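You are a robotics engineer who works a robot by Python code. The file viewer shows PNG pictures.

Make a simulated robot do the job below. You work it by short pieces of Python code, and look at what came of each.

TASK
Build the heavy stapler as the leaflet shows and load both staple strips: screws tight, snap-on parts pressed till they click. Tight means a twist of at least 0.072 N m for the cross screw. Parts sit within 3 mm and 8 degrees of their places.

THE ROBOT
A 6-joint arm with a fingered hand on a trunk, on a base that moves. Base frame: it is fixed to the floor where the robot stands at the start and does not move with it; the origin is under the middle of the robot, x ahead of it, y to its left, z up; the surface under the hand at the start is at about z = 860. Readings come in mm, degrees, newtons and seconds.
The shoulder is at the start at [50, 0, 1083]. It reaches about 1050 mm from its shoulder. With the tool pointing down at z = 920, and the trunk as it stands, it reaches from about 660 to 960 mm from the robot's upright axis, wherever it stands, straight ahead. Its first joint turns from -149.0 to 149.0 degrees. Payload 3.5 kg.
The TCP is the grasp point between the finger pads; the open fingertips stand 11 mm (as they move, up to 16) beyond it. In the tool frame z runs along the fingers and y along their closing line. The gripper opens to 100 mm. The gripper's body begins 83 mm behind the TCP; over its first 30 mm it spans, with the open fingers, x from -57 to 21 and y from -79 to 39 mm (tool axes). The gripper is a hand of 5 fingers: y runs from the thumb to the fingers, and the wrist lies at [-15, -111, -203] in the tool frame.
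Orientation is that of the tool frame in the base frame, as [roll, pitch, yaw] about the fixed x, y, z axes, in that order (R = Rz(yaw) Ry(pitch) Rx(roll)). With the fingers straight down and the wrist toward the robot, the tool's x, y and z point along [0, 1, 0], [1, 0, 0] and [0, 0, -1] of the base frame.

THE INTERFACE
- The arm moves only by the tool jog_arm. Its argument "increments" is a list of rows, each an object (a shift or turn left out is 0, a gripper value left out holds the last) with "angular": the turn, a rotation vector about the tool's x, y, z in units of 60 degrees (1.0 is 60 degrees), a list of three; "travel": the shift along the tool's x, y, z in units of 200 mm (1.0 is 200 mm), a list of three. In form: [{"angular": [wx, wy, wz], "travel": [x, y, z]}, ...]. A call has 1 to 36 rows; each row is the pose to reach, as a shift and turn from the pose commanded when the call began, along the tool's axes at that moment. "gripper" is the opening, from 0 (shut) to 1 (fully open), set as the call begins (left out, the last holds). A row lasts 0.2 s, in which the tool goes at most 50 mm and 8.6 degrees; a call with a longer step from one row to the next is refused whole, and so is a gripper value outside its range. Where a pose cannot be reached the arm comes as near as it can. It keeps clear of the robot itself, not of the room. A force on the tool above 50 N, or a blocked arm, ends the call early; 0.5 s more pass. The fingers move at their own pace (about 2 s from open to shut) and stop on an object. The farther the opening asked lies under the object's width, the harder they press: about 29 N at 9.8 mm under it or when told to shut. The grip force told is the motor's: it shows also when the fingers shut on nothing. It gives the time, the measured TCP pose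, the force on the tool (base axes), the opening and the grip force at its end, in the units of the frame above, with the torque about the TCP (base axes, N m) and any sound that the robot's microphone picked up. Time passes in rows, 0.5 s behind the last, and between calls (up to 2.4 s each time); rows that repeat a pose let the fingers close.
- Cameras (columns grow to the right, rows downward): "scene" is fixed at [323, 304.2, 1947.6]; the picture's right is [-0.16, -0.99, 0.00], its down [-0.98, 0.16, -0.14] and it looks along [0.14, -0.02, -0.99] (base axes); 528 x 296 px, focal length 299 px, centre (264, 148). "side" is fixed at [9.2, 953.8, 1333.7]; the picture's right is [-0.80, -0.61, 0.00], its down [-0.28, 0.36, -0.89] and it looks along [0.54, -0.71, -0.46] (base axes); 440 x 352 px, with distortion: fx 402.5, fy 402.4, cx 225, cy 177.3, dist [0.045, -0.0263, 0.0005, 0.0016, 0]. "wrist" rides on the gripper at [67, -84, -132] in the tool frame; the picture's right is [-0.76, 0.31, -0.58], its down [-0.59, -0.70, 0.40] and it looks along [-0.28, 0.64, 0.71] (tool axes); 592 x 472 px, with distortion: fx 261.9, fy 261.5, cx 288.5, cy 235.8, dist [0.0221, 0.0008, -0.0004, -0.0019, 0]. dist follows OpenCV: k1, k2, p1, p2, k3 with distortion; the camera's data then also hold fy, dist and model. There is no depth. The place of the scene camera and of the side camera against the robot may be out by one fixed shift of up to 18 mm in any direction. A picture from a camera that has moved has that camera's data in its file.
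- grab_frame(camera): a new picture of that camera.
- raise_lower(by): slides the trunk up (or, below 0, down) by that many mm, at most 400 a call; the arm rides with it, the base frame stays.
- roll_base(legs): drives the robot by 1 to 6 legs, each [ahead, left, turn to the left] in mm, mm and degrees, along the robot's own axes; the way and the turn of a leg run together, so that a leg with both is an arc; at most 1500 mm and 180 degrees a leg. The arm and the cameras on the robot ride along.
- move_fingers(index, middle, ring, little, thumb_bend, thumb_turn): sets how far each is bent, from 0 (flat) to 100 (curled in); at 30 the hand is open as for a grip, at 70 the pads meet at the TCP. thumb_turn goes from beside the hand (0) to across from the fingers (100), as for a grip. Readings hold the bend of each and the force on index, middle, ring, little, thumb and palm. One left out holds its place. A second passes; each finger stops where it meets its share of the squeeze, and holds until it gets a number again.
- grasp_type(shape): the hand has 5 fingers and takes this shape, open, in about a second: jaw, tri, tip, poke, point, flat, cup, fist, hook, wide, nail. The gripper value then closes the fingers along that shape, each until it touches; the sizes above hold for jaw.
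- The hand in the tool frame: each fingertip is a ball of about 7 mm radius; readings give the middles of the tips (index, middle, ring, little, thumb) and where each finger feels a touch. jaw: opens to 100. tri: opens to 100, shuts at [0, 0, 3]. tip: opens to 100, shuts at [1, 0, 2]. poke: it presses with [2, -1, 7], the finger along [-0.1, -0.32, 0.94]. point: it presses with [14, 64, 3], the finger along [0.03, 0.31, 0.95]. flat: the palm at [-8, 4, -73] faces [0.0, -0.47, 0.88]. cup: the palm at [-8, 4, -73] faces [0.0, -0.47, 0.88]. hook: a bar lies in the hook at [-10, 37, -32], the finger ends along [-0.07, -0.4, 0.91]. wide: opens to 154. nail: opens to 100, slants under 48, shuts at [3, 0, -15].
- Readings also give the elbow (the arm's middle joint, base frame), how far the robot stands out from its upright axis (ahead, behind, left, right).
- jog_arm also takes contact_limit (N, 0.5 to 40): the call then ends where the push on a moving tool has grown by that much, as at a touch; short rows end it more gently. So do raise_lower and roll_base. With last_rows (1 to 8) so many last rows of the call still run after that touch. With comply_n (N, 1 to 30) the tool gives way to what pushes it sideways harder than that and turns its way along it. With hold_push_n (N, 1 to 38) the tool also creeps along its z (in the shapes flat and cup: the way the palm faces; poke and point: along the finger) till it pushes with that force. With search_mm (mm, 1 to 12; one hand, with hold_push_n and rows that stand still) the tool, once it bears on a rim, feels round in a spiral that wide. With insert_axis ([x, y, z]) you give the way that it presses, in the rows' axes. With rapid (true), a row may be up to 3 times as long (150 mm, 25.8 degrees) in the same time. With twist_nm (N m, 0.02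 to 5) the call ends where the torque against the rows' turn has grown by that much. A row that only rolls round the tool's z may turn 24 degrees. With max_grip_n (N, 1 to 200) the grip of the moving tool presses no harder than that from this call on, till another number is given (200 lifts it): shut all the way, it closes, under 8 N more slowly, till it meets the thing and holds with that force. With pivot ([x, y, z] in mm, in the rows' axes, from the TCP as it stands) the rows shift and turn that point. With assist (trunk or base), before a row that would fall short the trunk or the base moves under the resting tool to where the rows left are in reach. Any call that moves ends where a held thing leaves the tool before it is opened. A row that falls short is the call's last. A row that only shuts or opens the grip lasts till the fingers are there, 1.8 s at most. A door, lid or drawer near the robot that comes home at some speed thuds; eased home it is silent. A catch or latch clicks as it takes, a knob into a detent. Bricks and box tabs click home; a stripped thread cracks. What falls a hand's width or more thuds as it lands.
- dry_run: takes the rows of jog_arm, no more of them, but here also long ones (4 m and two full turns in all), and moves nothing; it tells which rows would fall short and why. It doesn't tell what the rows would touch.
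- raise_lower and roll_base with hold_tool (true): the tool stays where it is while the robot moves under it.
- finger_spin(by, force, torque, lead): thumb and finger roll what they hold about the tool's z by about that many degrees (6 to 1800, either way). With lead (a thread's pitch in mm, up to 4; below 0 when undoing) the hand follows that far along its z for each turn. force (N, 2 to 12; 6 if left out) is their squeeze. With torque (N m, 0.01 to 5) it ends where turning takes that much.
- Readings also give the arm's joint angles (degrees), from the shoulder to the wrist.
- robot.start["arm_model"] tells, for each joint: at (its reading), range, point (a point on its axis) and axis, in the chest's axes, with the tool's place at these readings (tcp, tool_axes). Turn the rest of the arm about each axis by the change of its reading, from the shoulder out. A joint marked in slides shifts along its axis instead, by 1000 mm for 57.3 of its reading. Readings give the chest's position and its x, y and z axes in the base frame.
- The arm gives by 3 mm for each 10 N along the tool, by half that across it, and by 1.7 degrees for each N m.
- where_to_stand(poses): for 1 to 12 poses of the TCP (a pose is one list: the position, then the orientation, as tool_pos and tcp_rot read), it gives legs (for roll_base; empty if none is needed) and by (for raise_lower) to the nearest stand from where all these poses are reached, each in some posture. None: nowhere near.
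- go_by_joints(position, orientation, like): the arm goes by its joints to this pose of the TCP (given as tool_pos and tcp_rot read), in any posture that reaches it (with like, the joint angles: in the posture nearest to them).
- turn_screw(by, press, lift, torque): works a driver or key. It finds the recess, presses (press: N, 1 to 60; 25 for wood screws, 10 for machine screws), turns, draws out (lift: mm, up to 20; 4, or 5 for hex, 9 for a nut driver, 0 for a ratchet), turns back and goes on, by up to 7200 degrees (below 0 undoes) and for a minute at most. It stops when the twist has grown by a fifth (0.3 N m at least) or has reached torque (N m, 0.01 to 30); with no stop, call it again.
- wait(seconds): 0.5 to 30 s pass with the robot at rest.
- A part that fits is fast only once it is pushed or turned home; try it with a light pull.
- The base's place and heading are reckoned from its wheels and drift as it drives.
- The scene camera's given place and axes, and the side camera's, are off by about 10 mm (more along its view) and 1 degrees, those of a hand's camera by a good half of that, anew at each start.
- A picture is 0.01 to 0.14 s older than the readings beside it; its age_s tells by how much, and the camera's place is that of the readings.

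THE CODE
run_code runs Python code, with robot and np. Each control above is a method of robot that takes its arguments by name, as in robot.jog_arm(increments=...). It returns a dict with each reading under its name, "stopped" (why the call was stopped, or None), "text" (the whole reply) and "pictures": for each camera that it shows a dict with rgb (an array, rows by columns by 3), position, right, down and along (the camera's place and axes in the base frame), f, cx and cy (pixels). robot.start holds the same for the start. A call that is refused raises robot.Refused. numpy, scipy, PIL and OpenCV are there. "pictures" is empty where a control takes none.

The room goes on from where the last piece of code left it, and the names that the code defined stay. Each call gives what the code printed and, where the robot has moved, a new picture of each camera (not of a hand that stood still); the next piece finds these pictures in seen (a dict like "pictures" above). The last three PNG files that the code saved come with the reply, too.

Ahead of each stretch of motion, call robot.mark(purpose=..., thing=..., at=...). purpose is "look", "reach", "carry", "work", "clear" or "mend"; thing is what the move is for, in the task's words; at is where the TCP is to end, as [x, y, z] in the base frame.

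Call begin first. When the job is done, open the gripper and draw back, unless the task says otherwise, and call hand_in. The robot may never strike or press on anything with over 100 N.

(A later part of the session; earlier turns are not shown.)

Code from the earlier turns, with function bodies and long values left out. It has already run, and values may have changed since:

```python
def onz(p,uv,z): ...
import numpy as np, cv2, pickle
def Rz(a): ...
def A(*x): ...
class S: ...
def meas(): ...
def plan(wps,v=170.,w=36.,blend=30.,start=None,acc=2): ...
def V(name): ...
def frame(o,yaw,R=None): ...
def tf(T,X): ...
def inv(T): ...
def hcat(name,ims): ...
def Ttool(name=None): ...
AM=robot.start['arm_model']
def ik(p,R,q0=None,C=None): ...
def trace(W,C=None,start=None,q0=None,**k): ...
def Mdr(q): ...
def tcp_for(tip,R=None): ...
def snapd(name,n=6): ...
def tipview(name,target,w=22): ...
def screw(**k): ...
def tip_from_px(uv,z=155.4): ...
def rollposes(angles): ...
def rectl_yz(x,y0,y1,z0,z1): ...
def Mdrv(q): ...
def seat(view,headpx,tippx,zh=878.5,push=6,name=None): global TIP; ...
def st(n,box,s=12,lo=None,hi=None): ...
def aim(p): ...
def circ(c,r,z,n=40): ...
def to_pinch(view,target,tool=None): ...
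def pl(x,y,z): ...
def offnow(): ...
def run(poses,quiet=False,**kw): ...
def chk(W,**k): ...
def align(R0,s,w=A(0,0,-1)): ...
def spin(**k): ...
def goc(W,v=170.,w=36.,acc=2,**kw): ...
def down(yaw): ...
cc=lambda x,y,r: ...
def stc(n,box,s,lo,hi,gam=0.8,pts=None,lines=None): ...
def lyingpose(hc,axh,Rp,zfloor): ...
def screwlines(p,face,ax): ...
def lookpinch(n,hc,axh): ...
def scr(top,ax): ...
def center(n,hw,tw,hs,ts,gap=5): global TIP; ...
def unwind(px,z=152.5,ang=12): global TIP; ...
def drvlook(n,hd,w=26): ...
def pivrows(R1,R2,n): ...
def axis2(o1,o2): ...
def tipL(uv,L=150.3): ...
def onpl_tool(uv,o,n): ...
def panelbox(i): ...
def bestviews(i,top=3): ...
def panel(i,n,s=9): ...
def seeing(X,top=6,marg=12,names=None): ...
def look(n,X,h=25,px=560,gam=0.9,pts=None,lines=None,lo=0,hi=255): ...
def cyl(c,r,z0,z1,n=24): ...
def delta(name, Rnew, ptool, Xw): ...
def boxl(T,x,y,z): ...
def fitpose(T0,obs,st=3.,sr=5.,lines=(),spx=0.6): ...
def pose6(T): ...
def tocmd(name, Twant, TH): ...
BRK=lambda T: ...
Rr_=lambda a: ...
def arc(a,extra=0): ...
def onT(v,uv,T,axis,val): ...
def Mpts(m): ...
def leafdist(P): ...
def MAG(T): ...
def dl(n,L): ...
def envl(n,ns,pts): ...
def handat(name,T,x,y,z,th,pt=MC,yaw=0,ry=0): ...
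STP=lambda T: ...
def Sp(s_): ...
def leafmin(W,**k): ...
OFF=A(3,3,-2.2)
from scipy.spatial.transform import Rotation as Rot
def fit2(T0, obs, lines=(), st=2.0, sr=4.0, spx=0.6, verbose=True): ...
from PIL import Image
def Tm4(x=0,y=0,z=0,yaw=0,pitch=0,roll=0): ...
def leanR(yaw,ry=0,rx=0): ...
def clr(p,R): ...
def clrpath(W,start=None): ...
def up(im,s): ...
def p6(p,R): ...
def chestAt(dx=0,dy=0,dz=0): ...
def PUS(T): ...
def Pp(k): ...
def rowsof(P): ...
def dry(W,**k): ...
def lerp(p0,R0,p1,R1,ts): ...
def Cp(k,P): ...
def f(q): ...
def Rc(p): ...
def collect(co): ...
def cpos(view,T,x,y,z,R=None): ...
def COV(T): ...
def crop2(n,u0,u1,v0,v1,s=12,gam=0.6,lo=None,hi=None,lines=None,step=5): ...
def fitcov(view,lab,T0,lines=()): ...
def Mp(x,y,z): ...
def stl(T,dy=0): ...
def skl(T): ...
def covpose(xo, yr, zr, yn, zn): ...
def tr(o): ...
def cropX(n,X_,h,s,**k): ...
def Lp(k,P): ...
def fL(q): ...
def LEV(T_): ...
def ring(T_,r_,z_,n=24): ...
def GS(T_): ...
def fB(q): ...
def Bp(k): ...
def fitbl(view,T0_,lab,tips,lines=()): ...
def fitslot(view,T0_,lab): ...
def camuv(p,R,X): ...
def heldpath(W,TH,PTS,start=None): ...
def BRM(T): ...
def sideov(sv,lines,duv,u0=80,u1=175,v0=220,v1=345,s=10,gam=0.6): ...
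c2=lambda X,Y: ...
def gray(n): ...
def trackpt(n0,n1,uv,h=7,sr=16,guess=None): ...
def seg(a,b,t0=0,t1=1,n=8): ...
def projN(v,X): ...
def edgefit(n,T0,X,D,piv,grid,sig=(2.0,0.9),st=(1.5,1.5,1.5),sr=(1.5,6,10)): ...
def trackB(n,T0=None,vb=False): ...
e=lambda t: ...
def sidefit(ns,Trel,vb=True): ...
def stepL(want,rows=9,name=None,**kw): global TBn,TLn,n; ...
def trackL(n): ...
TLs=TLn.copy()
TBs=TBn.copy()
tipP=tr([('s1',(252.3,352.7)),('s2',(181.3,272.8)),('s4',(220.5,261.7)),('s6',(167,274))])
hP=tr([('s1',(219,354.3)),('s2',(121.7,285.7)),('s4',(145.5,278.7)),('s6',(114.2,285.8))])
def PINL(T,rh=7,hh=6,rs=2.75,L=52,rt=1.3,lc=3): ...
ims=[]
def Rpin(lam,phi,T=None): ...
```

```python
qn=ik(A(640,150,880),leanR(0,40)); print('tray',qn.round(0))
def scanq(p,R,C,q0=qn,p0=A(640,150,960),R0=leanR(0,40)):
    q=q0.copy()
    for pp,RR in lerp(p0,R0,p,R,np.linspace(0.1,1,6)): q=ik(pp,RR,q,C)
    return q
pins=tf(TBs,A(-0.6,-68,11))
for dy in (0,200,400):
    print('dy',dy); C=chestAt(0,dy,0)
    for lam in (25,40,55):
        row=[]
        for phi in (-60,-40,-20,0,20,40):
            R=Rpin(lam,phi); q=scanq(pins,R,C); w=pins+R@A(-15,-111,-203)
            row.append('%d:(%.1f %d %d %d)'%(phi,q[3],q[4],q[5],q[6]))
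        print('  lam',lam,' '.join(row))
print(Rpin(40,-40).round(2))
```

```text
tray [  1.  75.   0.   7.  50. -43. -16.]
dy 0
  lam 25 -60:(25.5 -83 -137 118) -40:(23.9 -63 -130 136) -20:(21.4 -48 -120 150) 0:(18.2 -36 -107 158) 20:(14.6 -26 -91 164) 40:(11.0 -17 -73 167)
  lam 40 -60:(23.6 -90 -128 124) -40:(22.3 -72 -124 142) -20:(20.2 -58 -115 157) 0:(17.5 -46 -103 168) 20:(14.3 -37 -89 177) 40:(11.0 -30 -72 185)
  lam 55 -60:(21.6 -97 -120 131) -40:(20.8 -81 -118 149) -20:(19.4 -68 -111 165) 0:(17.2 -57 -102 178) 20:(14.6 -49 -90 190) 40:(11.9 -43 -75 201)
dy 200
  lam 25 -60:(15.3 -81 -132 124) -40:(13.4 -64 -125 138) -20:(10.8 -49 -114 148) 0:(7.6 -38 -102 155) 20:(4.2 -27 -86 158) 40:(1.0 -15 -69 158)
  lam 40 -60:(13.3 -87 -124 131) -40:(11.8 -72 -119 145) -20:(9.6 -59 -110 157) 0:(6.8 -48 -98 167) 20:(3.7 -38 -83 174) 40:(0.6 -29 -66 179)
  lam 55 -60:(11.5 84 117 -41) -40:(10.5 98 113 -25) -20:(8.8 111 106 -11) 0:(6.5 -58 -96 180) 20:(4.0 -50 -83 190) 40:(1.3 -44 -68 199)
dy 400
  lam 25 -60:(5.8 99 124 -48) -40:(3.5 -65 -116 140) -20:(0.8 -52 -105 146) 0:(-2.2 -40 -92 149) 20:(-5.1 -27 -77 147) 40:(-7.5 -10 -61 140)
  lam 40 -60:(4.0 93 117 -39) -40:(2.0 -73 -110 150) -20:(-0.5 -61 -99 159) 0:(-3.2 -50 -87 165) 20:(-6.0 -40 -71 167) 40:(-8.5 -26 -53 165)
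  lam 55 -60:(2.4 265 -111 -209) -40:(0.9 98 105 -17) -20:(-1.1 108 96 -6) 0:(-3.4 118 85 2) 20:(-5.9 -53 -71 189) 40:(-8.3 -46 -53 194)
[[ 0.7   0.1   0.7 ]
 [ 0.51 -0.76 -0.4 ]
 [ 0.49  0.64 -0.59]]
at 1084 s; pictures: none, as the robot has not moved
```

```python
for uv in [(296,417),(333,428),(292,445),(331,455),(394,457)]: print(onz(V('u1'),uv,868))
for uv in [(36,203),(75,216),(0,243),(33,255)]: print(onz(V('u4'),uv,869))
Xg1=A(761.5,246.3,890.5)
R1=leanR(0,55); p1=Xg1-R1@A(0,0,3.2)-OFF
R2_=leanR(0,-31); Xl=A(715,165,874); p2=Xl-R2_@A(0,0,3.2)-OFF
R3=leanR(0,30); p3=A(715,143,874)-R3@A(0,0,3.2)-OFF
W0=[(S.cp+A(0,0,55),None),(A(440,420,1020),leanR(5,0)),(A(600,240,990),leanR(0,25)),(p1-R1@A(0,0,45),R1)]
print(dry(W0)[:100],clrpath(W0))
W=W0+[(p1,R1),(p1+A(-5,-10,15),R1),(p2+A(0,0,15),R2_),(p2,R2_),(p3,R3)]
print(dry(W)[:100]); print(clr(p2,R2_),clr(p1,R1))
for lam,phi in [(30,0),(30,10),(25,10),(35,5)]:
    R4=Rpin(lam,phi); p4=tf(TBs,A(-0.6,-75,11))-OFF; p5=tf(TBs,A(-0.6,-26,11))-OFF
    Wq=[(S.cp+A(0,0,55),None),(A(330,600,1000),leanR(-30,15)),(p4+A(0,0,40),R4),(p4,R4),(p5,R4)]
    print(lam,phi,dry(Wq)[:150].replace('\n',' ')); Q=trace(Wq)
```

```text
[691.25 109.59 868.  ]
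[731.5  114.18 868.  ]
[693.3   92.36 868.  ]
[733.4   96.68 868.  ]
[811.98 115.54 868.  ]
[449.13 156.74 869.  ]
[469.51 163.02 869.  ]
[457.17 125.81 869.  ]
[473.16 128.57 869.  ]
every row is in reach
fingertips at the last pose, as now bent (base frame): [[789.0, 215.0, 921.0], {'dmin': np.int64(525), 'dmax': np.int64(719), 'wrist': np.int64(262), 'cam': np.int64(168), 'hand': np.int64(52), 'icam': 14, 'n': 21}
every row is in reach
fingertips at the last pose, as now bent (base frame): [[742.0, 151.0, 876.0],
(707, 104, 90, 97) (727, 292, 198, 204)
30 0 every row is in reach fingertips at the last pose, as now bent (base frame): [[366.0, 656.0, 909.0], [350.0, 654.0, 900.0], [309.0, 692.0, 934.0], [29
n 21 min [ -72.9   82.6    0.     8.8  -43.2 -107.2   50.9] max [-60.3  91.9   0.   18.7 -38.9 -78.8 161.3] end [ -69.8   82.7    0.    18.7  -40.8 -104.6  159.9] bad []
30 10 every row is in reach fingertips at the last pose, as now bent (base frame): [[366.0, 656.0, 904.0], [350.0, 655.0, 895.0], [310.0, 687.0, 936.0], [29
n 21 min [ -71.9   83.6    0.     8.8  -40.8 -100.4   50.9] max [-60.3  91.9   0.   17.1 -35.  -78.8 165.1] end [-68.8  83.6   0.   17.1 -35.5 -97.4 163.5] bad []
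25 10 every row is in reach fingertips at the last pose, as now bent (base frame): [[366.0, 656.0, 903.0], [350.0, 655.0, 896.0], [312.0, 687.0, 940.0], [30
n 21 min [ -70.9   84.3    0.     8.8  -40.8 -101.6   50.9] max [-60.3  91.9   0.   17.3 -31.5 -78.8 161.4] end [-67.7  84.3   0.   17.3 -32.  -98.7 159.8] bad []
35 5 every row is in reach fingertips at the last pose, as now bent (base frame): [[366.0, 655.0, 907.0], [351.0, 654.0, 897.0], [308.0, 690.0, 931.0], [29
n 22 min [ -73.4   82.3    0.     8.8  -43.3 -102.8   50.9] max [-60.3  91.9   0.   17.7 -38.8 -78.8 166.8] end [-70.3  82.4   0.   17.7 -41.6 -99.9 165.4] bad []
at 1084 s; pictures: scene, wrist, side
```

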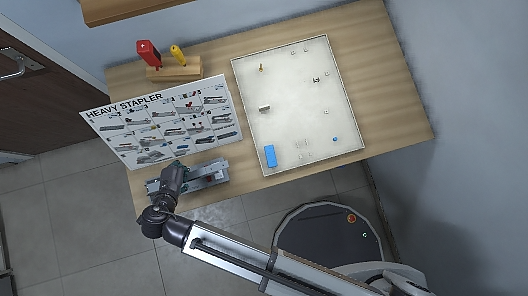

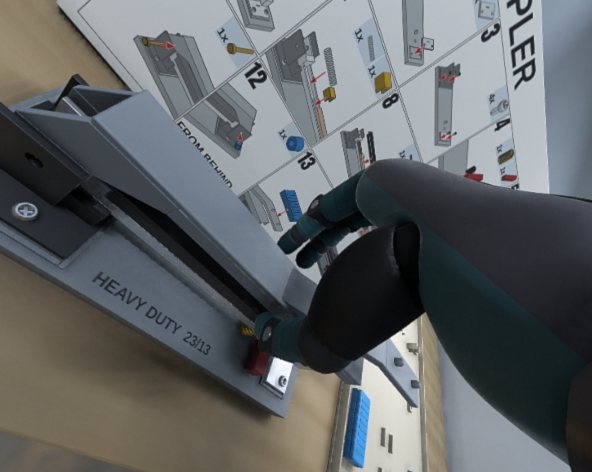

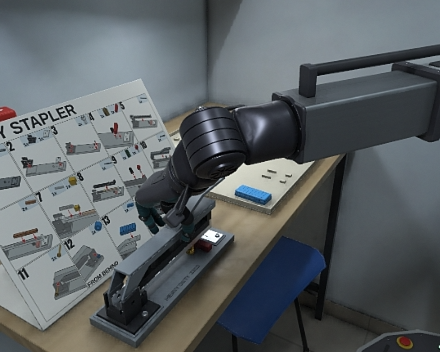

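```python
pre=p1-R1@A(0,0,42)
W0=[(S.cp+A(0,4,72),None),(A(440,430,1042),leanR(5,-3)),(A(600,235,995),leanR(0,25)),(pre,R1)]
t_=dry(W0); print(t_[:60],clrpath(W0))
Pp=plan(W0); print([tf(inv(TLs),p+OFF+R@A(0,-29,3)).round().tolist() for p,R in Pp[:8]])
if t_.startswith('every'):
    robot.mark(purpose='clear',thing='lever',at=[398,568,1022])
    robot.mark(purpose='reach',thing='hinge pin',at=(pre+OFF).round().tolist())
    r=goc(W0,v=190,w=40)
    r=robot.grasp_type(shape='tip'); S.last=r
    snapd('v1',6)
    TPn=frame(A(761.6,246.2,865.4),0,np.eye(3))
    def PINL(T,rh=7,hh=5,rs=2.95,L=53.5,rt=1.6,lc=1.4): return [ring(T,rh,0),ring(T,rh,hh),ring(T,rs,hh),ring(T,rs,L-lc),ring(T,rt,L)]
    Image.fromarray(cropX('v1',A(761.6,246.2,892),60,9,gam=0.9,step=10,lines=PINL(TPn))).save('a.png')
```

```text
every row is in reach
fingertips at the last pose, as now be {'dmin': np.int64(531), 'dmax': np.int64(720), 'wrist': np.int64(265), 'cam': np.int64(171), 'hand': np.int64(56), 'icam': 16, 'n': 22}
[[124.0, -27.0, 48.0], [123.0, -27.0, 71.0], [127.0, -25.0, 98.0], [145.0, -21.0, 113.0], [175.0, -15.0, 118.0], [206.0, -8.0, 122.0], [237.0, -1.0, 125.0], [266.0, 10.0, 125.0]]
t 1089.3 pos [759.8, 209.0, 913.8] rot [180.0, -54.9, 89.8] F [0.2, -0.6, -0.2] T [0.01, 0.0, 0.01] w 42.0 gf 0.0 stop None
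    joints allow a turn about the tool's z of: [90.0, -60.0] | stops so far: 1, the hardest at 53 N
    meas-cmd [ 1.3   2.73 -4.83] [-0.1  0.  -0.2] q [-1.1, 76.8, 0.0, 13.8, 64.4, -45.0, -14.0] chest z 1182.4
at 1090 s; pictures: scene, wrist, side, a.png
```

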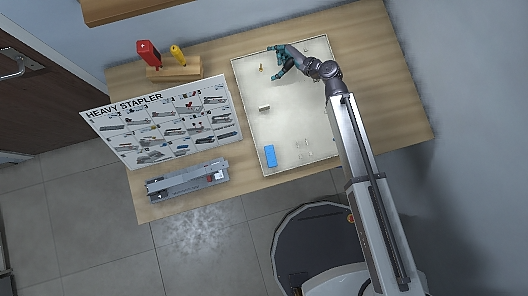

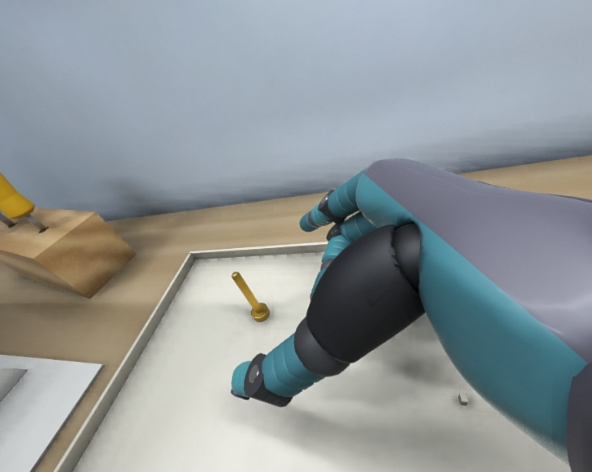

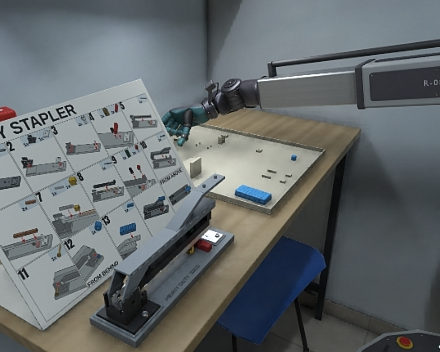

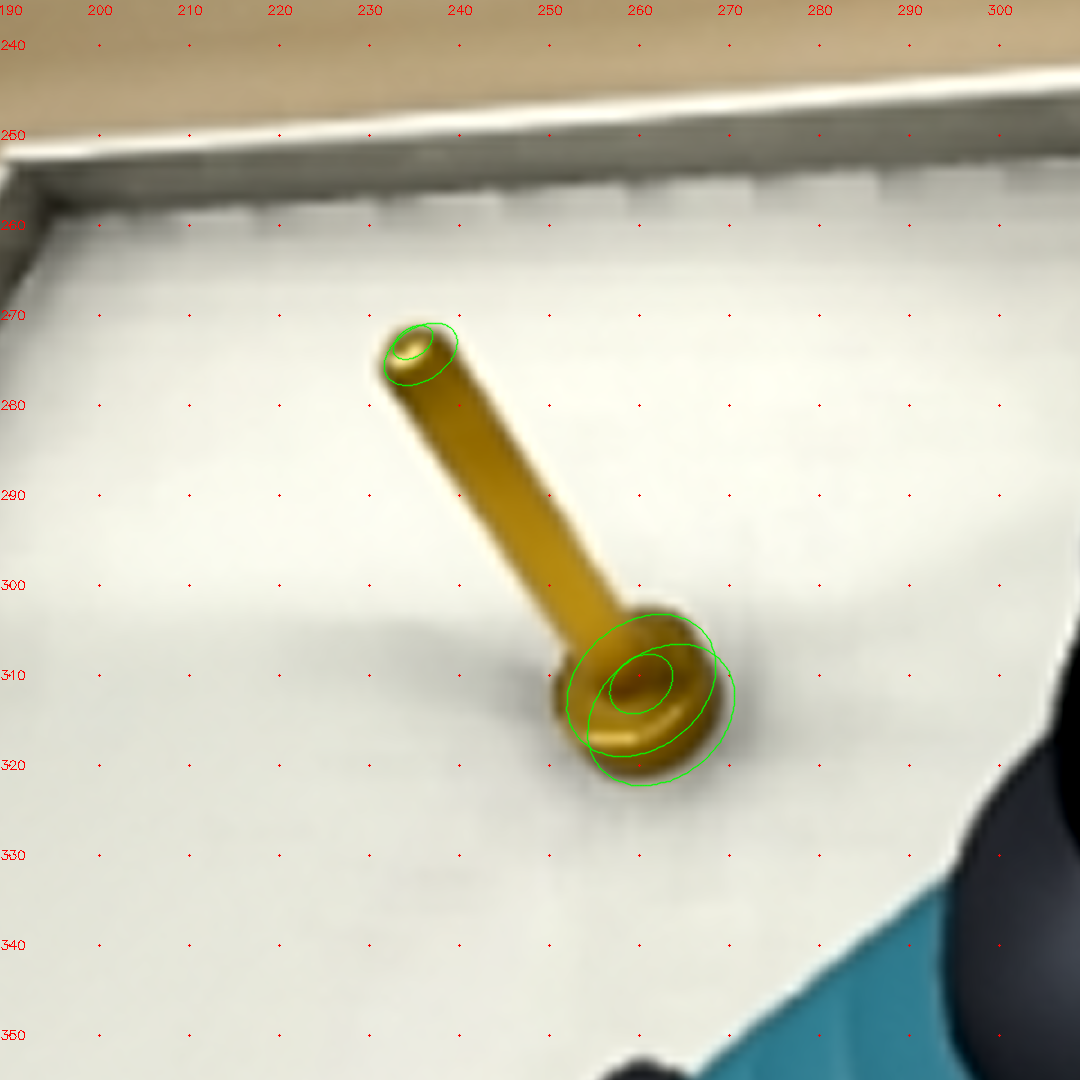

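```python
h_=onz(V('v1'),(259.8,311.8),868); print(h_, onT('v1',(234.5,273.6),np.eye(4),'z',918))
print(np.array(S.last['fingertips']).round(0).tolist())
Xg1=A(h_[0],h_[1],890.0)
p=delta('v1',R1,A(0,-0.3,3.2),Xg1); print(p-S.cp)
robot.mark(purpose='reach',thing='hinge pin',at=Xg1.round().tolist())
r=goc([(p,R1)],v=28,gripper=0.2,max_grip_n=7)
snapd('v2',6)
TPn=frame(A(h_[0],h_[1],865.4),0,np.eye(3))
tips=np.array(S.last['fingertips']); print(tips.round(1).tolist()); print(tf(Ttool('v2'),tips[[0,4]])-Xg1)
Image.fromarray(cropX('v2',A(761.6,246.2,892),60,9,gam=0.8,step=10,lines=PINL(TPn,L=52.7))).save('a.png')
```

```text
[762.05 247.79 868.  ] [761.75 247.05 918.  ]
[[1.0, 56.0, -1.0], [-10.0, -10.0, -30.0], [-24.0, -16.0, -42.0], [-33.0, -15.0, -49.0], [-0.0, -57.0, 3.0]]
[  1.44  35.97 -22.33]
t 1092.6 pos [761.8, 245.7, 893.5] rot [180.0, -54.9, 89.9] F [-0.2, -0.4, -0.1] T [0.02, 0.04, 0.01] w 18.8 gf 0.1 stop None
    joints allow a turn about the tool's z of: [90.0, -60.0] | stops so far: 1, the hardest at 53 N
    meas-cmd [ 1.86  3.45 -2.8 ] [-0.1  0.  -0.1] q [-4.0, 75.2, 0.0, 14.3, 65.4, -41.7, -14.4] chest z 1182.4
[[-0.4, 16.6, 3.5], [-10.0, -11.6, -32.1], [-23.4, -17.7, -40.8], [-32.7, -16.1, -49.0], [-0.4, -18.1, 2.9]]
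[[ 17.64   0.71   1.12]
 [-17.06   0.34   1.49]]
at 1093 s; pictures: scene, wrist, side, a.png
```

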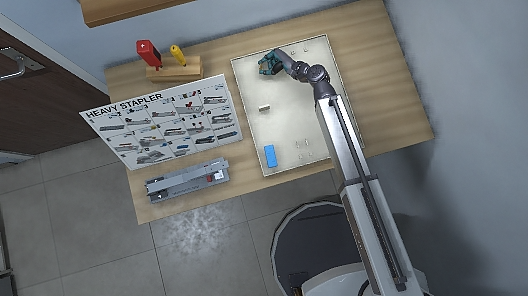

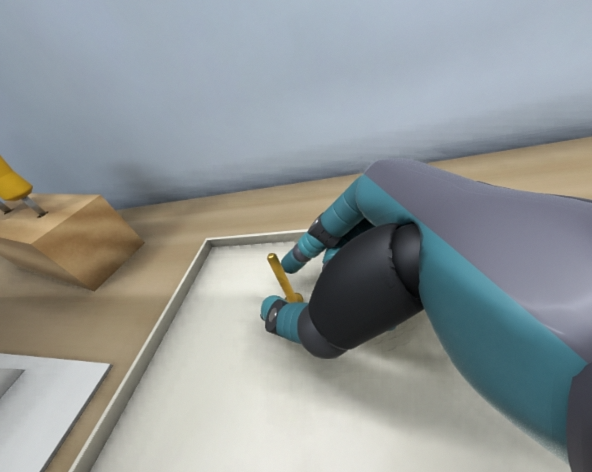

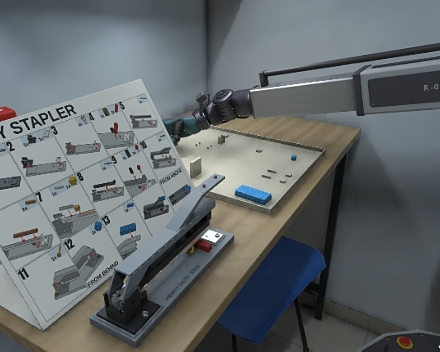

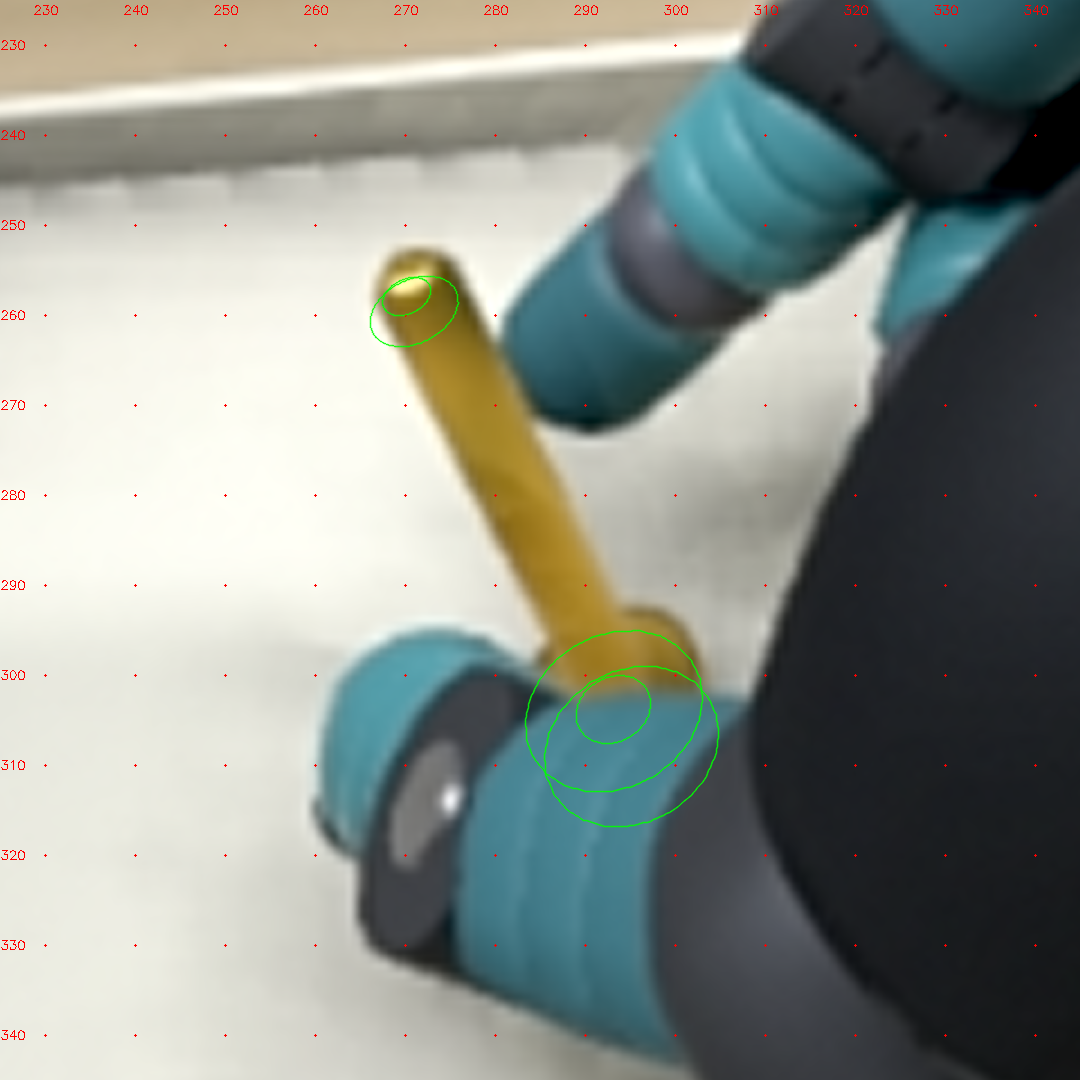

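```python
for z in (917,918,919):
    print(z,onz(V('v2'),(270.3,255),z), onz(V('v1'),(234.5,273.6),z))
print(tf(Ttool('v2'),tips[[0,4]]), Ttool('v2')[:3,3], meas()[0])
print(tr([('v1',(234.5,273.6)),('v2',(270.3,255))]))
print(onz(V('v2'),(294,301.7),870.4))
```

```text
917 [765.17 249.37 917.  ] [762.45 247.92 917.  ]
918 [764.32 248.66 918.  ] [761.75 247.05 918.  ]
919 [763.47 247.95 919.  ] [761.05 246.17 919.  ]
[[779.7  248.5  891.12]
 [745.   248.13 891.49]] [763.09 245.92 893.47] [761.8 245.7 893.5]
(array([760.84, 245.72, 920.76]), [array([-0.7, -1.3]), array([0.8, 1.6])])
[763.72 247.68 870.4 ]
at 1093 s; pictures: none, as the robot has not moved
```

```python
robot.mark(purpose='reach',thing='hinge pin',at=Xg1.round().tolist())
r=run([(S.cp+A(1.2,0,0),S.cR)]*3,gripper=0.0,max_grip_n=7)
print(np.array(r['fingertips'])[[0,4]].round(1).tolist(),r['finger forces'])
if r['gripper_force']<5:
    r=run([(S.cp,S.cR)]); print(np.array(r['fingertips'])[[0,4]].round(1).tolist(),r['finger forces'])
snapd('v3',6)
Image.fromarray(cropX('v3',A(761.6,246.2,892),60,9,gam=0.8,step=10,lines=PINL(frame(A(764,248.3,865.4),0,np.eye(3)),L=52.7))).save('a.png')
```

```text
t 1093.7 pos [764.1, 244.8, 890.6] rot [180.0, -54.9, 89.8] F [-0.4, 0.2, 1.0] T [0.01, 0.03, 0.0] w 13.4 gf 0.1 stop None
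    mean force: [-0.02, -0.01, 0.19] | joints allow a turn about the tool's z of: [90.0, -60.0] | stops so far: 1, the hardest at 53 N
    meas-cmd [ 2.96  2.55 -5.7 ] [-0.1  0.  -0.2] q [-4.0, 75.2, 0.0, 14.4, 65.4, -41.8, -14.4] chest z 1182.4
[[0.6, 11.9, 2.8], [0.0, -8.6, 4.9]] [0.3, 0.0, 0.1, 0.0, 0.4, 0.0]
t 1094.4 pos [764.1, 244.8, 890.5] rot [180.0, -54.9, 89.8] F [0.3, -0.8, -0.1] T [0.0, -0.01, 0.01] w 14.5 gf 5.7 stop None
    mean force: [-0.14, 0.0, -0.23] | joints allow a turn about the tool's z of: [90.0, -60.0] | stops so far: 1, the hardest at 53 N
    meas-cmd [ 2.96  2.55 -5.8 ] [-0.1  0.  -0.2] q [-4.0, 75.2, 0.0, 14.4, 65.4, -41.8, -14.4] chest z 1182.4
[[1.1, 15.1, 2.7], [1.1, -4.8, 2.6]] [0.1, 0.0, 0.0, 0.0, 0.0, 0.0]
at 1094 s; pictures: scene, wrist, side, a.png
```

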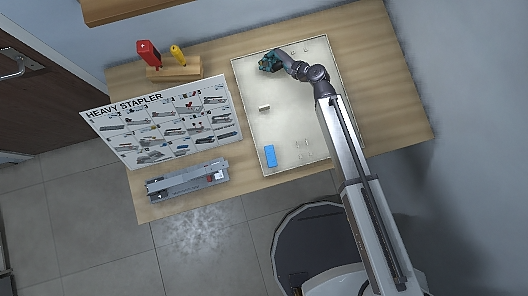

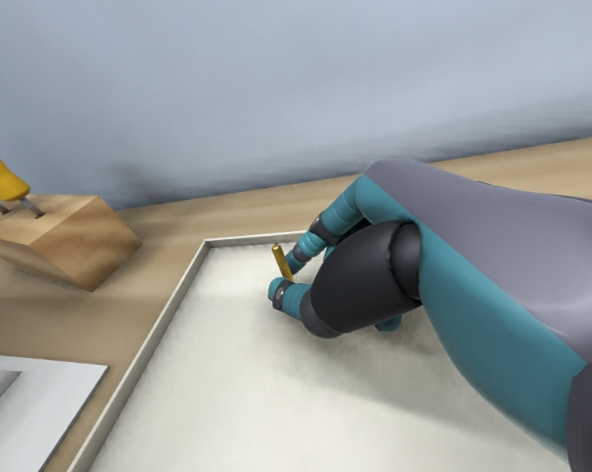

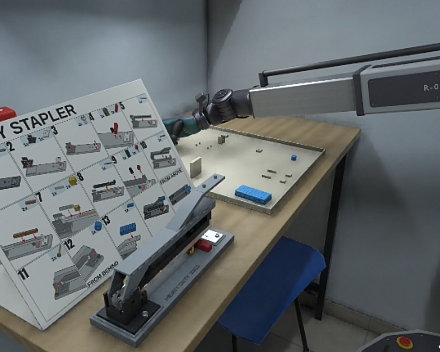

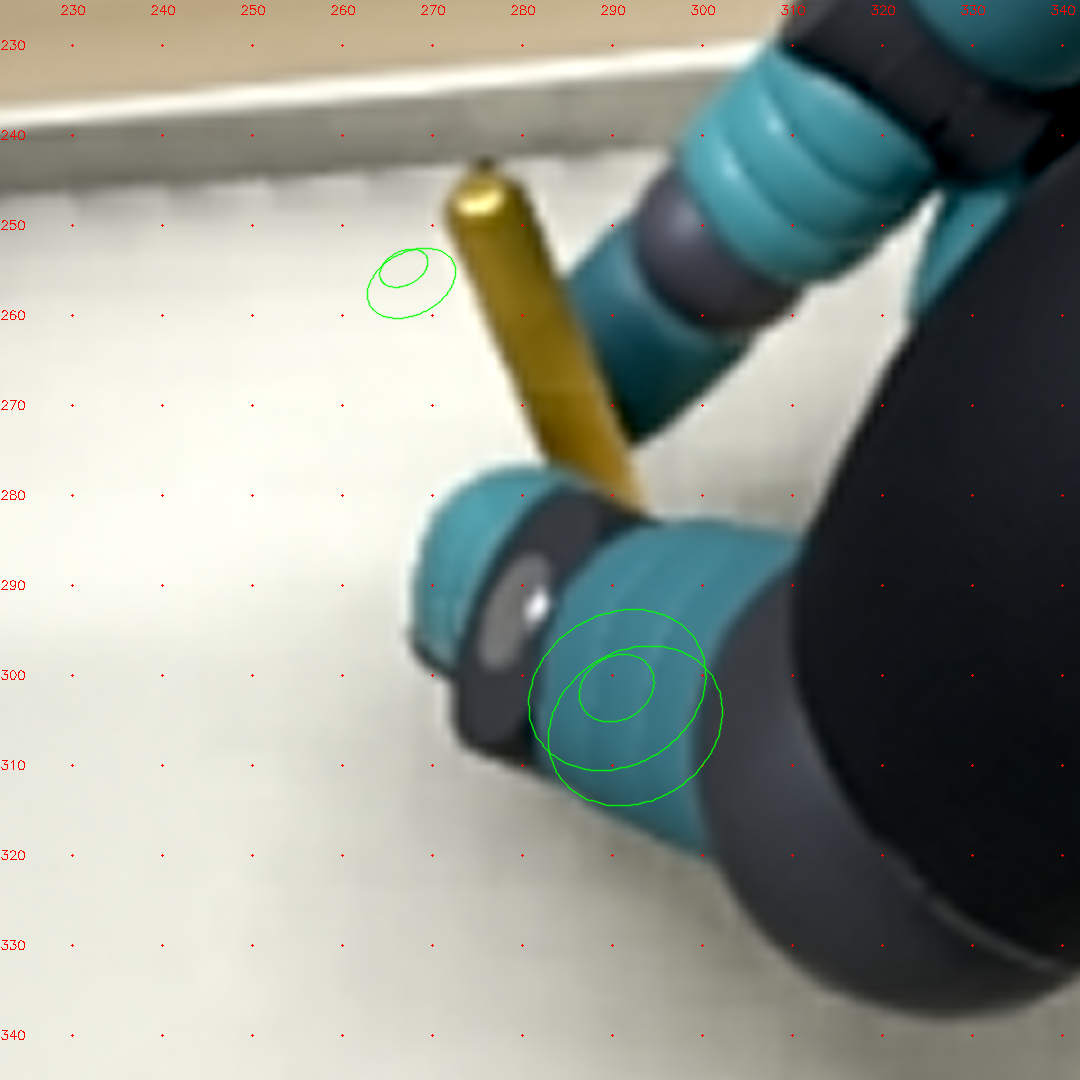

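```python
r=run([(S.cp,S.cR)]*3,max_grip_n=8); print(np.array(r['fingertips'])[[0,4]].round(1).tolist(),r['finger forces'],r['touch'])
snapd('v4',6)
Image.fromarray(cropX('v4',A(761.6,246.2,892),60,9,gam=0.8,step=10,lines=PINL(frame(A(764,248.3,865.4),0,np.eye(3)),L=52.7))).save('a.png')
```

```text
t 1095.5 pos [764.1, 244.8, 890.5] rot [180.0, -54.9, 89.8] F [0.5, 0.1, 0.5] T [0.02, 0.02, 0.01] w 6.7 gf 8.0 stop None
    mean force: [-0.08, 0.03, -0.16] | touch: [[1.2, 6.7, 1.8], -, -, -, [0.1, 0.5, 2.6]] | joints allow a turn about the tool's z of: [90.0, -60.0] | stops so far: 1, the hardest at 53 N
    meas-cmd [ 2.96  2.55 -5.8 ] [-0.1  0.  -0.2] q [-4.0, 75.2, 0.0, 14.4, 65.4, -41.8, -14.4] chest z 1182.4
[[1.2, 11.2, 2.4], [1.3, -4.6, 2.6]] [6.3, 0.0, 0.1, 0.1, 6.3, 0.0] [[1.2, 6.7, 1.8], None, None, None, [0.1, 0.5, 2.6]]
at 1095 s; pictures: scene, wrist, side, a.png
```

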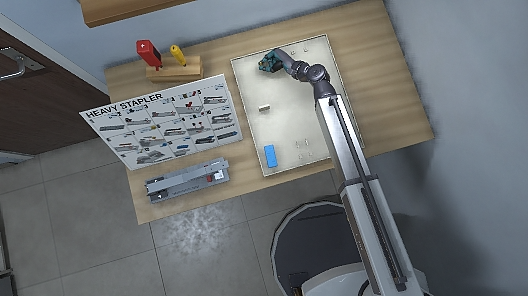

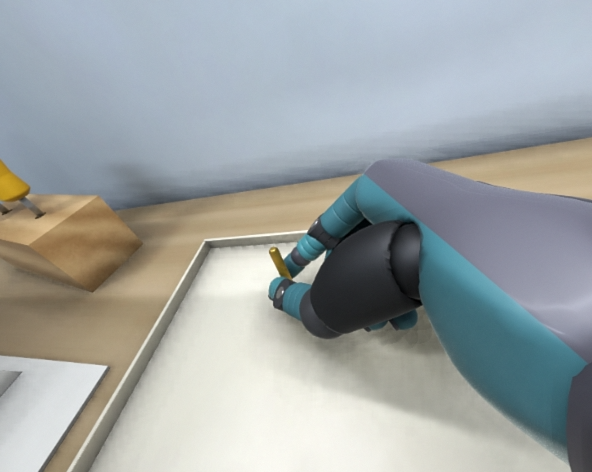

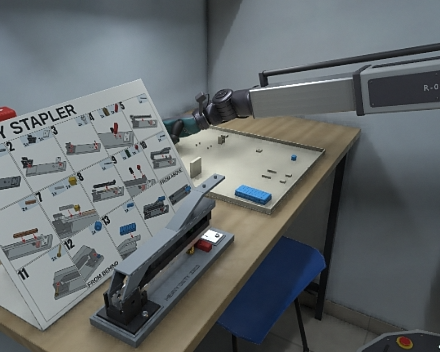

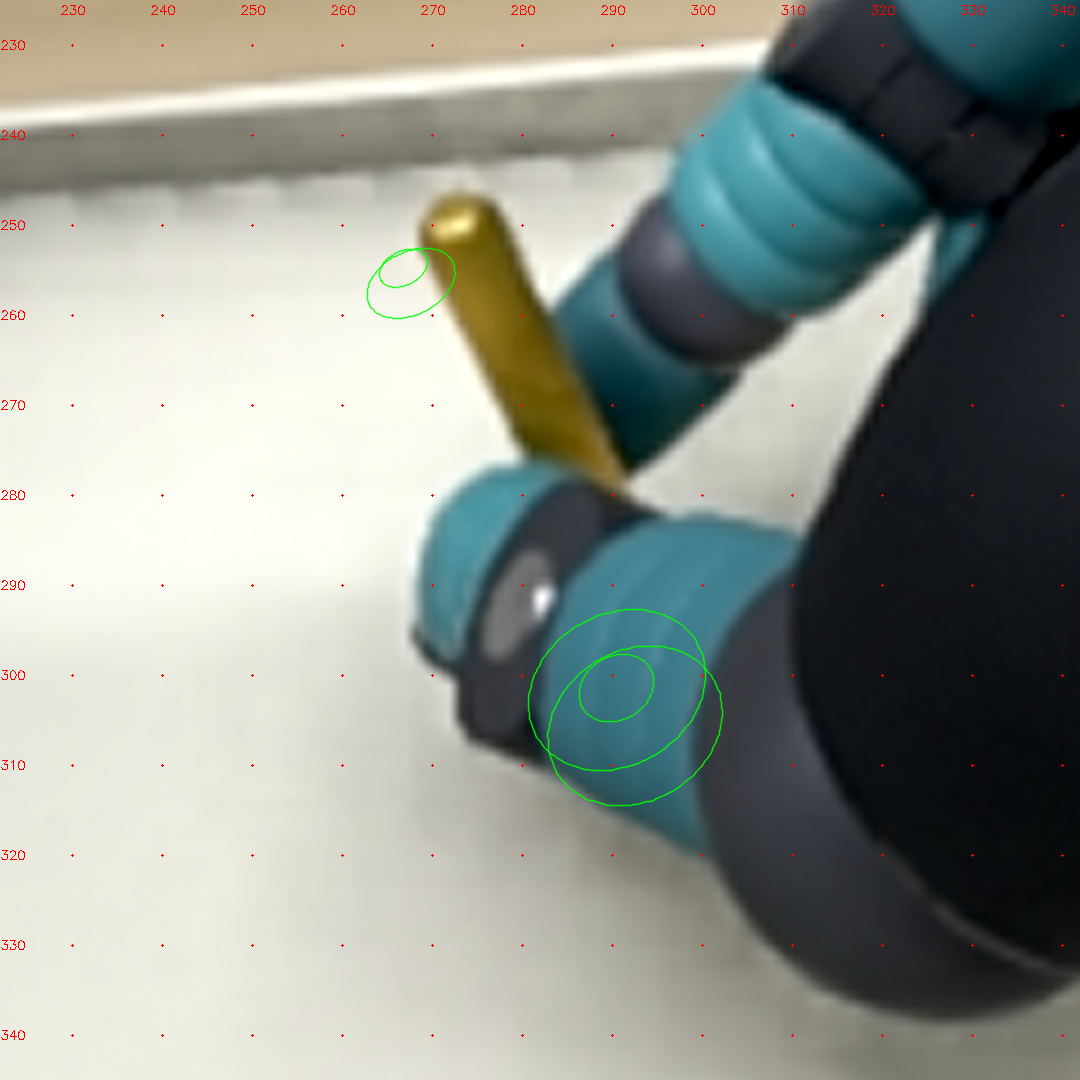

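```python
HG=A(0.65,3.6,2.2)
R2_=leanR(0,-31); Xl=A(722,168,884)
p2=delta('v4',R2_,HG,Xl)
W=[(S.cp+A(0,0,12),None,40),(S.cp+A(-8,-14,18),leanR(0,35)),(p2+A(0,0,8),leanR(0,-22)),(p2,R2_)]
t_=dry(W); print(t_[:60],clrpath(W))
if t_.startswith('every'):
    robot.mark(purpose='carry',thing='hinge pin',at=Xl.round().tolist())
    r=goc(W,v=100,w=36)
    print(np.array(r['fingertips'])[[0,4]].round(1).tolist(),r['finger forces'],r['touch'])
    snapd('v5',6)
    Image.fromarray(crop2('v5',220,340,220,340,s=9,gam=0.8,step=10)).save('a.png')
```

```text
every row is in reach
fingertips at the last pose, as now be {'dmin': np.int64(694), 'dmax': np.int64(729), 'wrist': np.int64(103), 'cam': np.int64(86), 'hand': np.int64(95), 'icam': 15, 'n': 16}
t 1099.7 pos [717.1, 167.2, 886.1] rot [-179.8, 30.8, 90.1] F [0.1, -0.7, 0.1] T [-0.01, 0.02, -0.03] w 6.3 gf 8.0 stop None
    touch: [[1.2, 8.3, 1.9], -, -, -, [1.8, 2.2, 1.7]] | joints allow a turn about the tool's z of: [70.0, -90.0] | stops so far: 1, the hardest at 53 N
    meas-cmd [ 2.42  1.48 -5.36] [ 0.2   0.17 -0.  ] q [-19.8, 80.8, 0.0, 13.2, -43.9, -58.1, 25.9] chest z 1182.4
[[1.8, 11.7, 3.0], [1.8, -4.2, 2.1]] [6.9, 0.0, 0.1, 0.0, 6.9, 0.1] [[1.2, 8.3, 1.9], None, None, None, [1.8, 2.2, 1.7]]
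at 1100 s; pictures: scene, wrist, side, a.png
```

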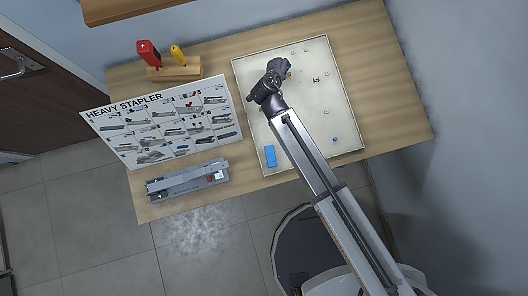

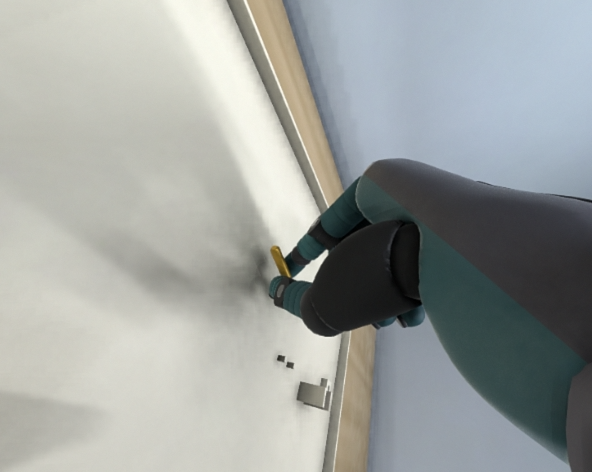

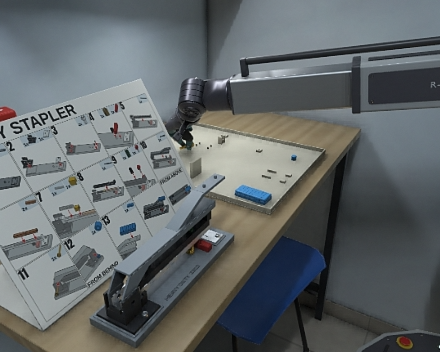

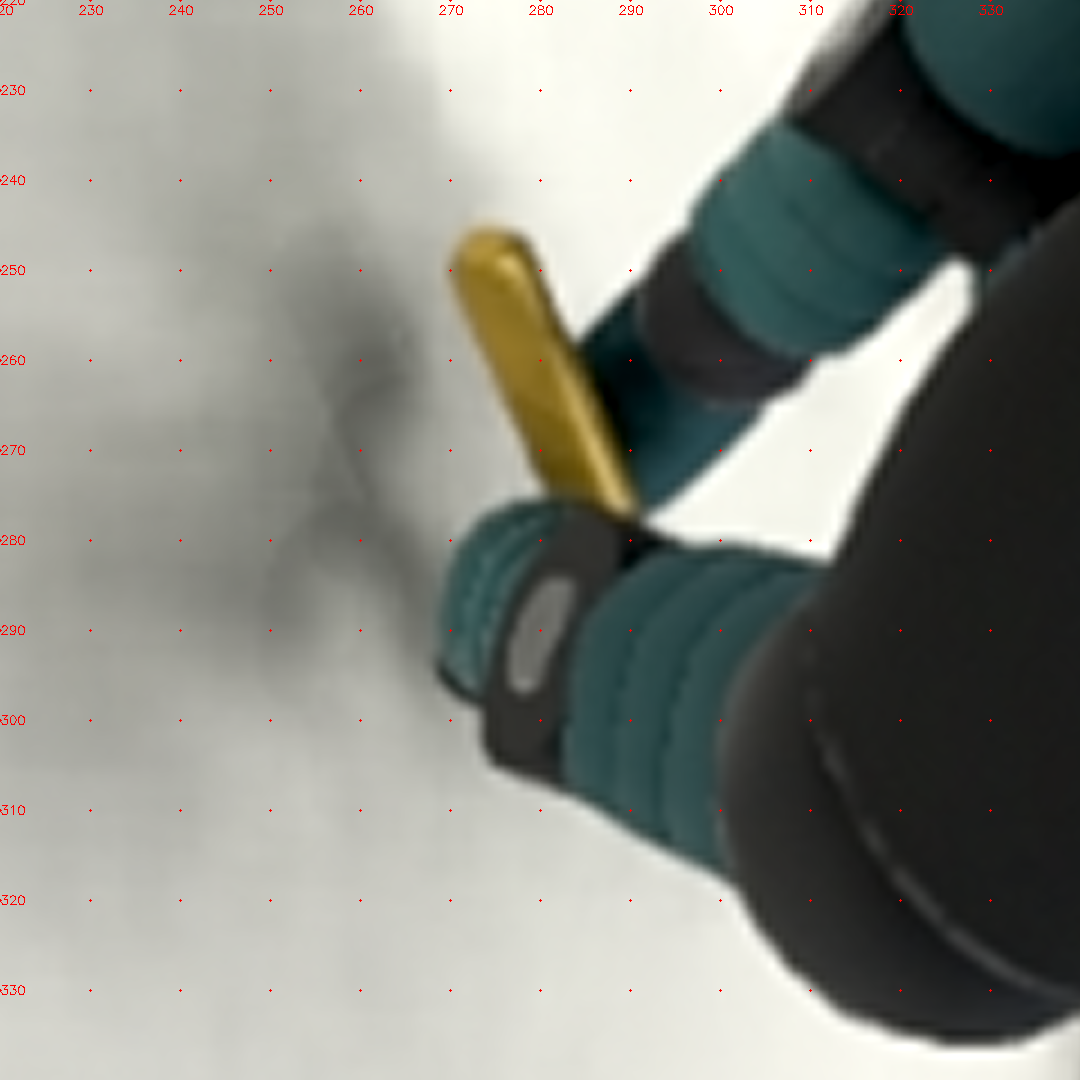

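```python
R2b=leanR(0,-34)
g0=S.cp+S.cR@HG
p=g0-A(0,0,13)-R2b@HG
robot.mark(purpose='carry',thing='hinge pin',at=(p+OFF).round().tolist())
r=run(lerp(S.cp,S.cR,p,R2b,[0.25,0.5,0.62,0.7,0.76,0.82,0.88,0.94,1.0]),contact_limit=2.5)
print(np.array(r['fingertips'])[[0,4]].round(1).tolist(),r['finger forces'],r['touch'])
snapd('v6',6); print(tf(Ttool('v6'),HG))
Image.fromarray(crop2('v6',220,340,220,340,s=9,gam=0.8,step=10)).save('a.png')
```

```text
t 1102.0 pos [716.9, 168.6, 876.3] rot [-179.8, 33.4, 90.0] F [0.4, 0.6, 1.0] T [0.03, 0.01, -0.02] w 6.3 gf 7.9 stop stopped in row 9: the force on the tool changed by as much as was asked; the commanded pose now lies on the row's line, as far along as the tool got
    touch: [[0.3, 8.3, 1.8], -, -, -, [1.6, 0.8, 3.0]] | joints allow a turn about the tool's z of: [60.0, -90.0] | stops so far: 1, the hardest at 53 N | stopped in row 9: the force on the tool changed by as much as was asked; the commanded pose now lies on the row's line, as far along as the tool got
    meas-cmd [ 3.   3.  -2.2] [ 0.6   0.17 -0.11] q [-20.4, 79.7, 0.0, 13.5, -46.8, -58.7, 26.9] chest z 1182.4
[[1.8, 11.7, 3.0], [1.8, -4.2, 2.1]] [6.8, 0.1, 0.0, 0.0, 7.9, 0.1] [[0.3, 8.3, 1.8], None, None, None, [1.6, 0.8, 3.0]]
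[721.6  168.07 874.49]
at 1102 s; pictures: scene, wrist, side, a.png
```

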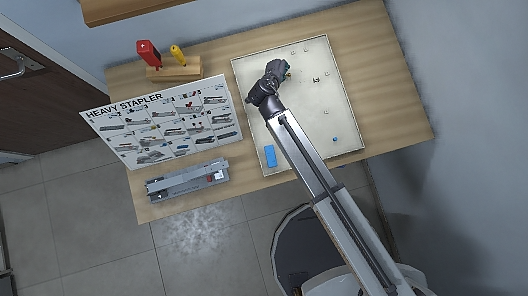

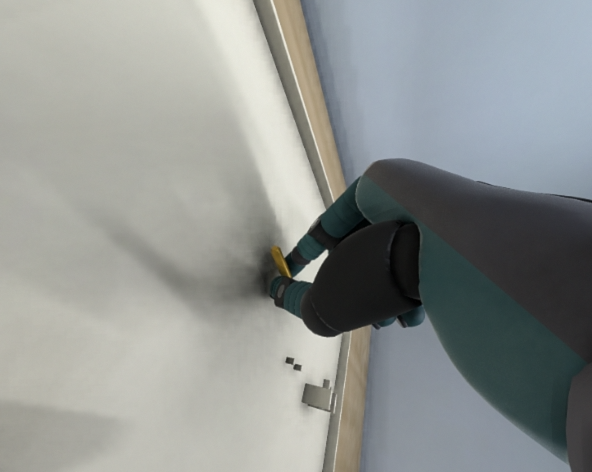

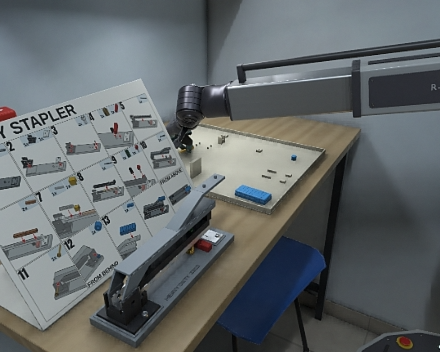

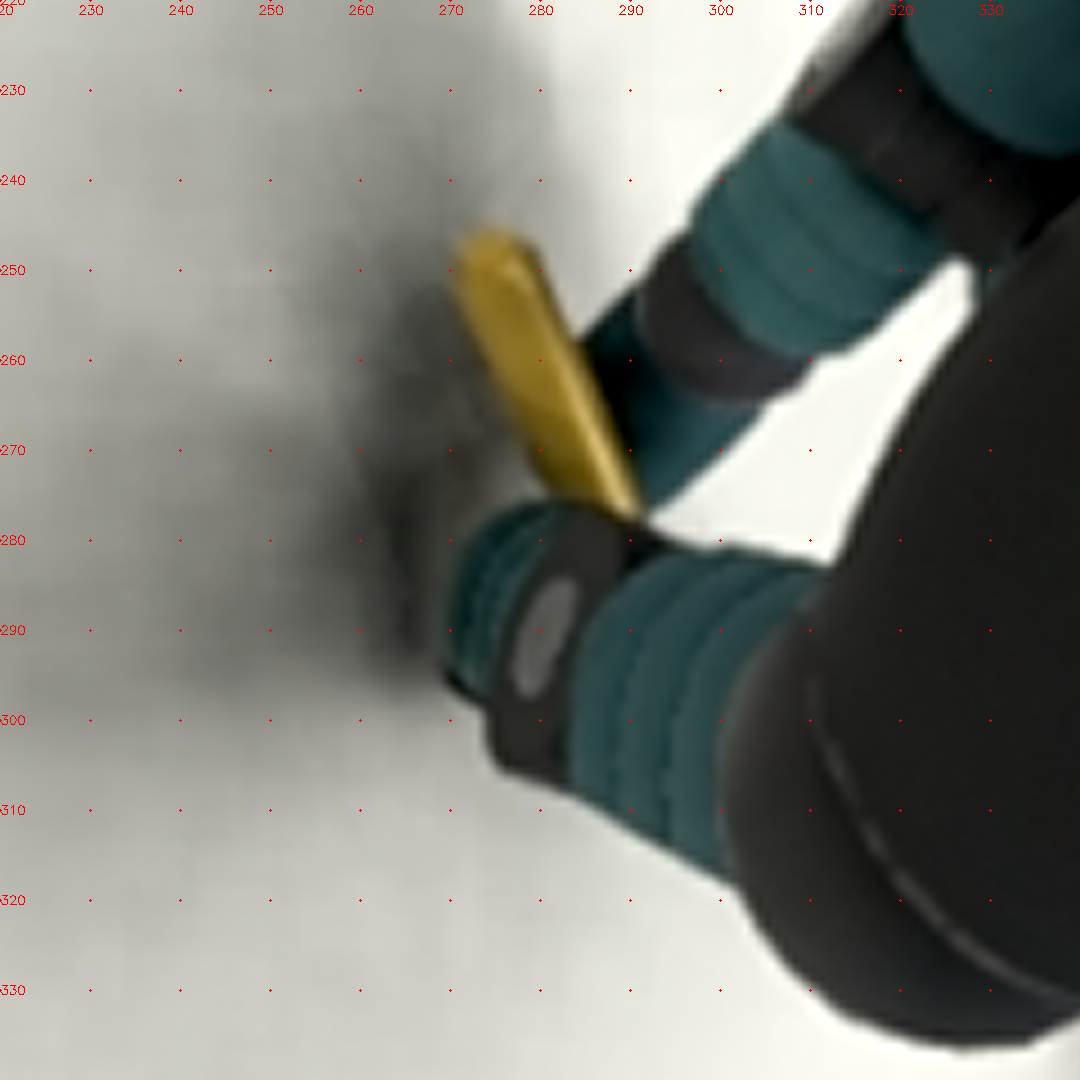

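```python
robot.mark(purpose='clear',thing='hinge pin',at=(S.cp+OFF).round().tolist())
r=run([(S.cp+A(0,0,0.3),S.cR)]*2,gripper=0.26)
snapd('v7',6)
Image.fromarray(crop2('v7',220,340,220,340,s=9,gam=0.8,step=10)).save('a.png')
```

```text
t 1103.6 pos [717.3, 168.4, 876.2] rot [-179.8, 34.1, 90.0] F [0.4, -0.5, -0.3] T [0.01, 0.01, -0.01] w 26.1 gf 0.1 stop None
    joints allow a turn about the tool's z of: [60.0, -90.0] | stops so far: 1, the hardest at 53 N
    meas-cmd [ 3.4  2.8 -2.6] [-0.1   0.17 -0.11] q [-20.5, 79.6, 0.0, 13.6, -47.2, -58.9, 26.9] chest z 1182.4
at 1104 s; pictures: scene, wrist, side, a.png
```

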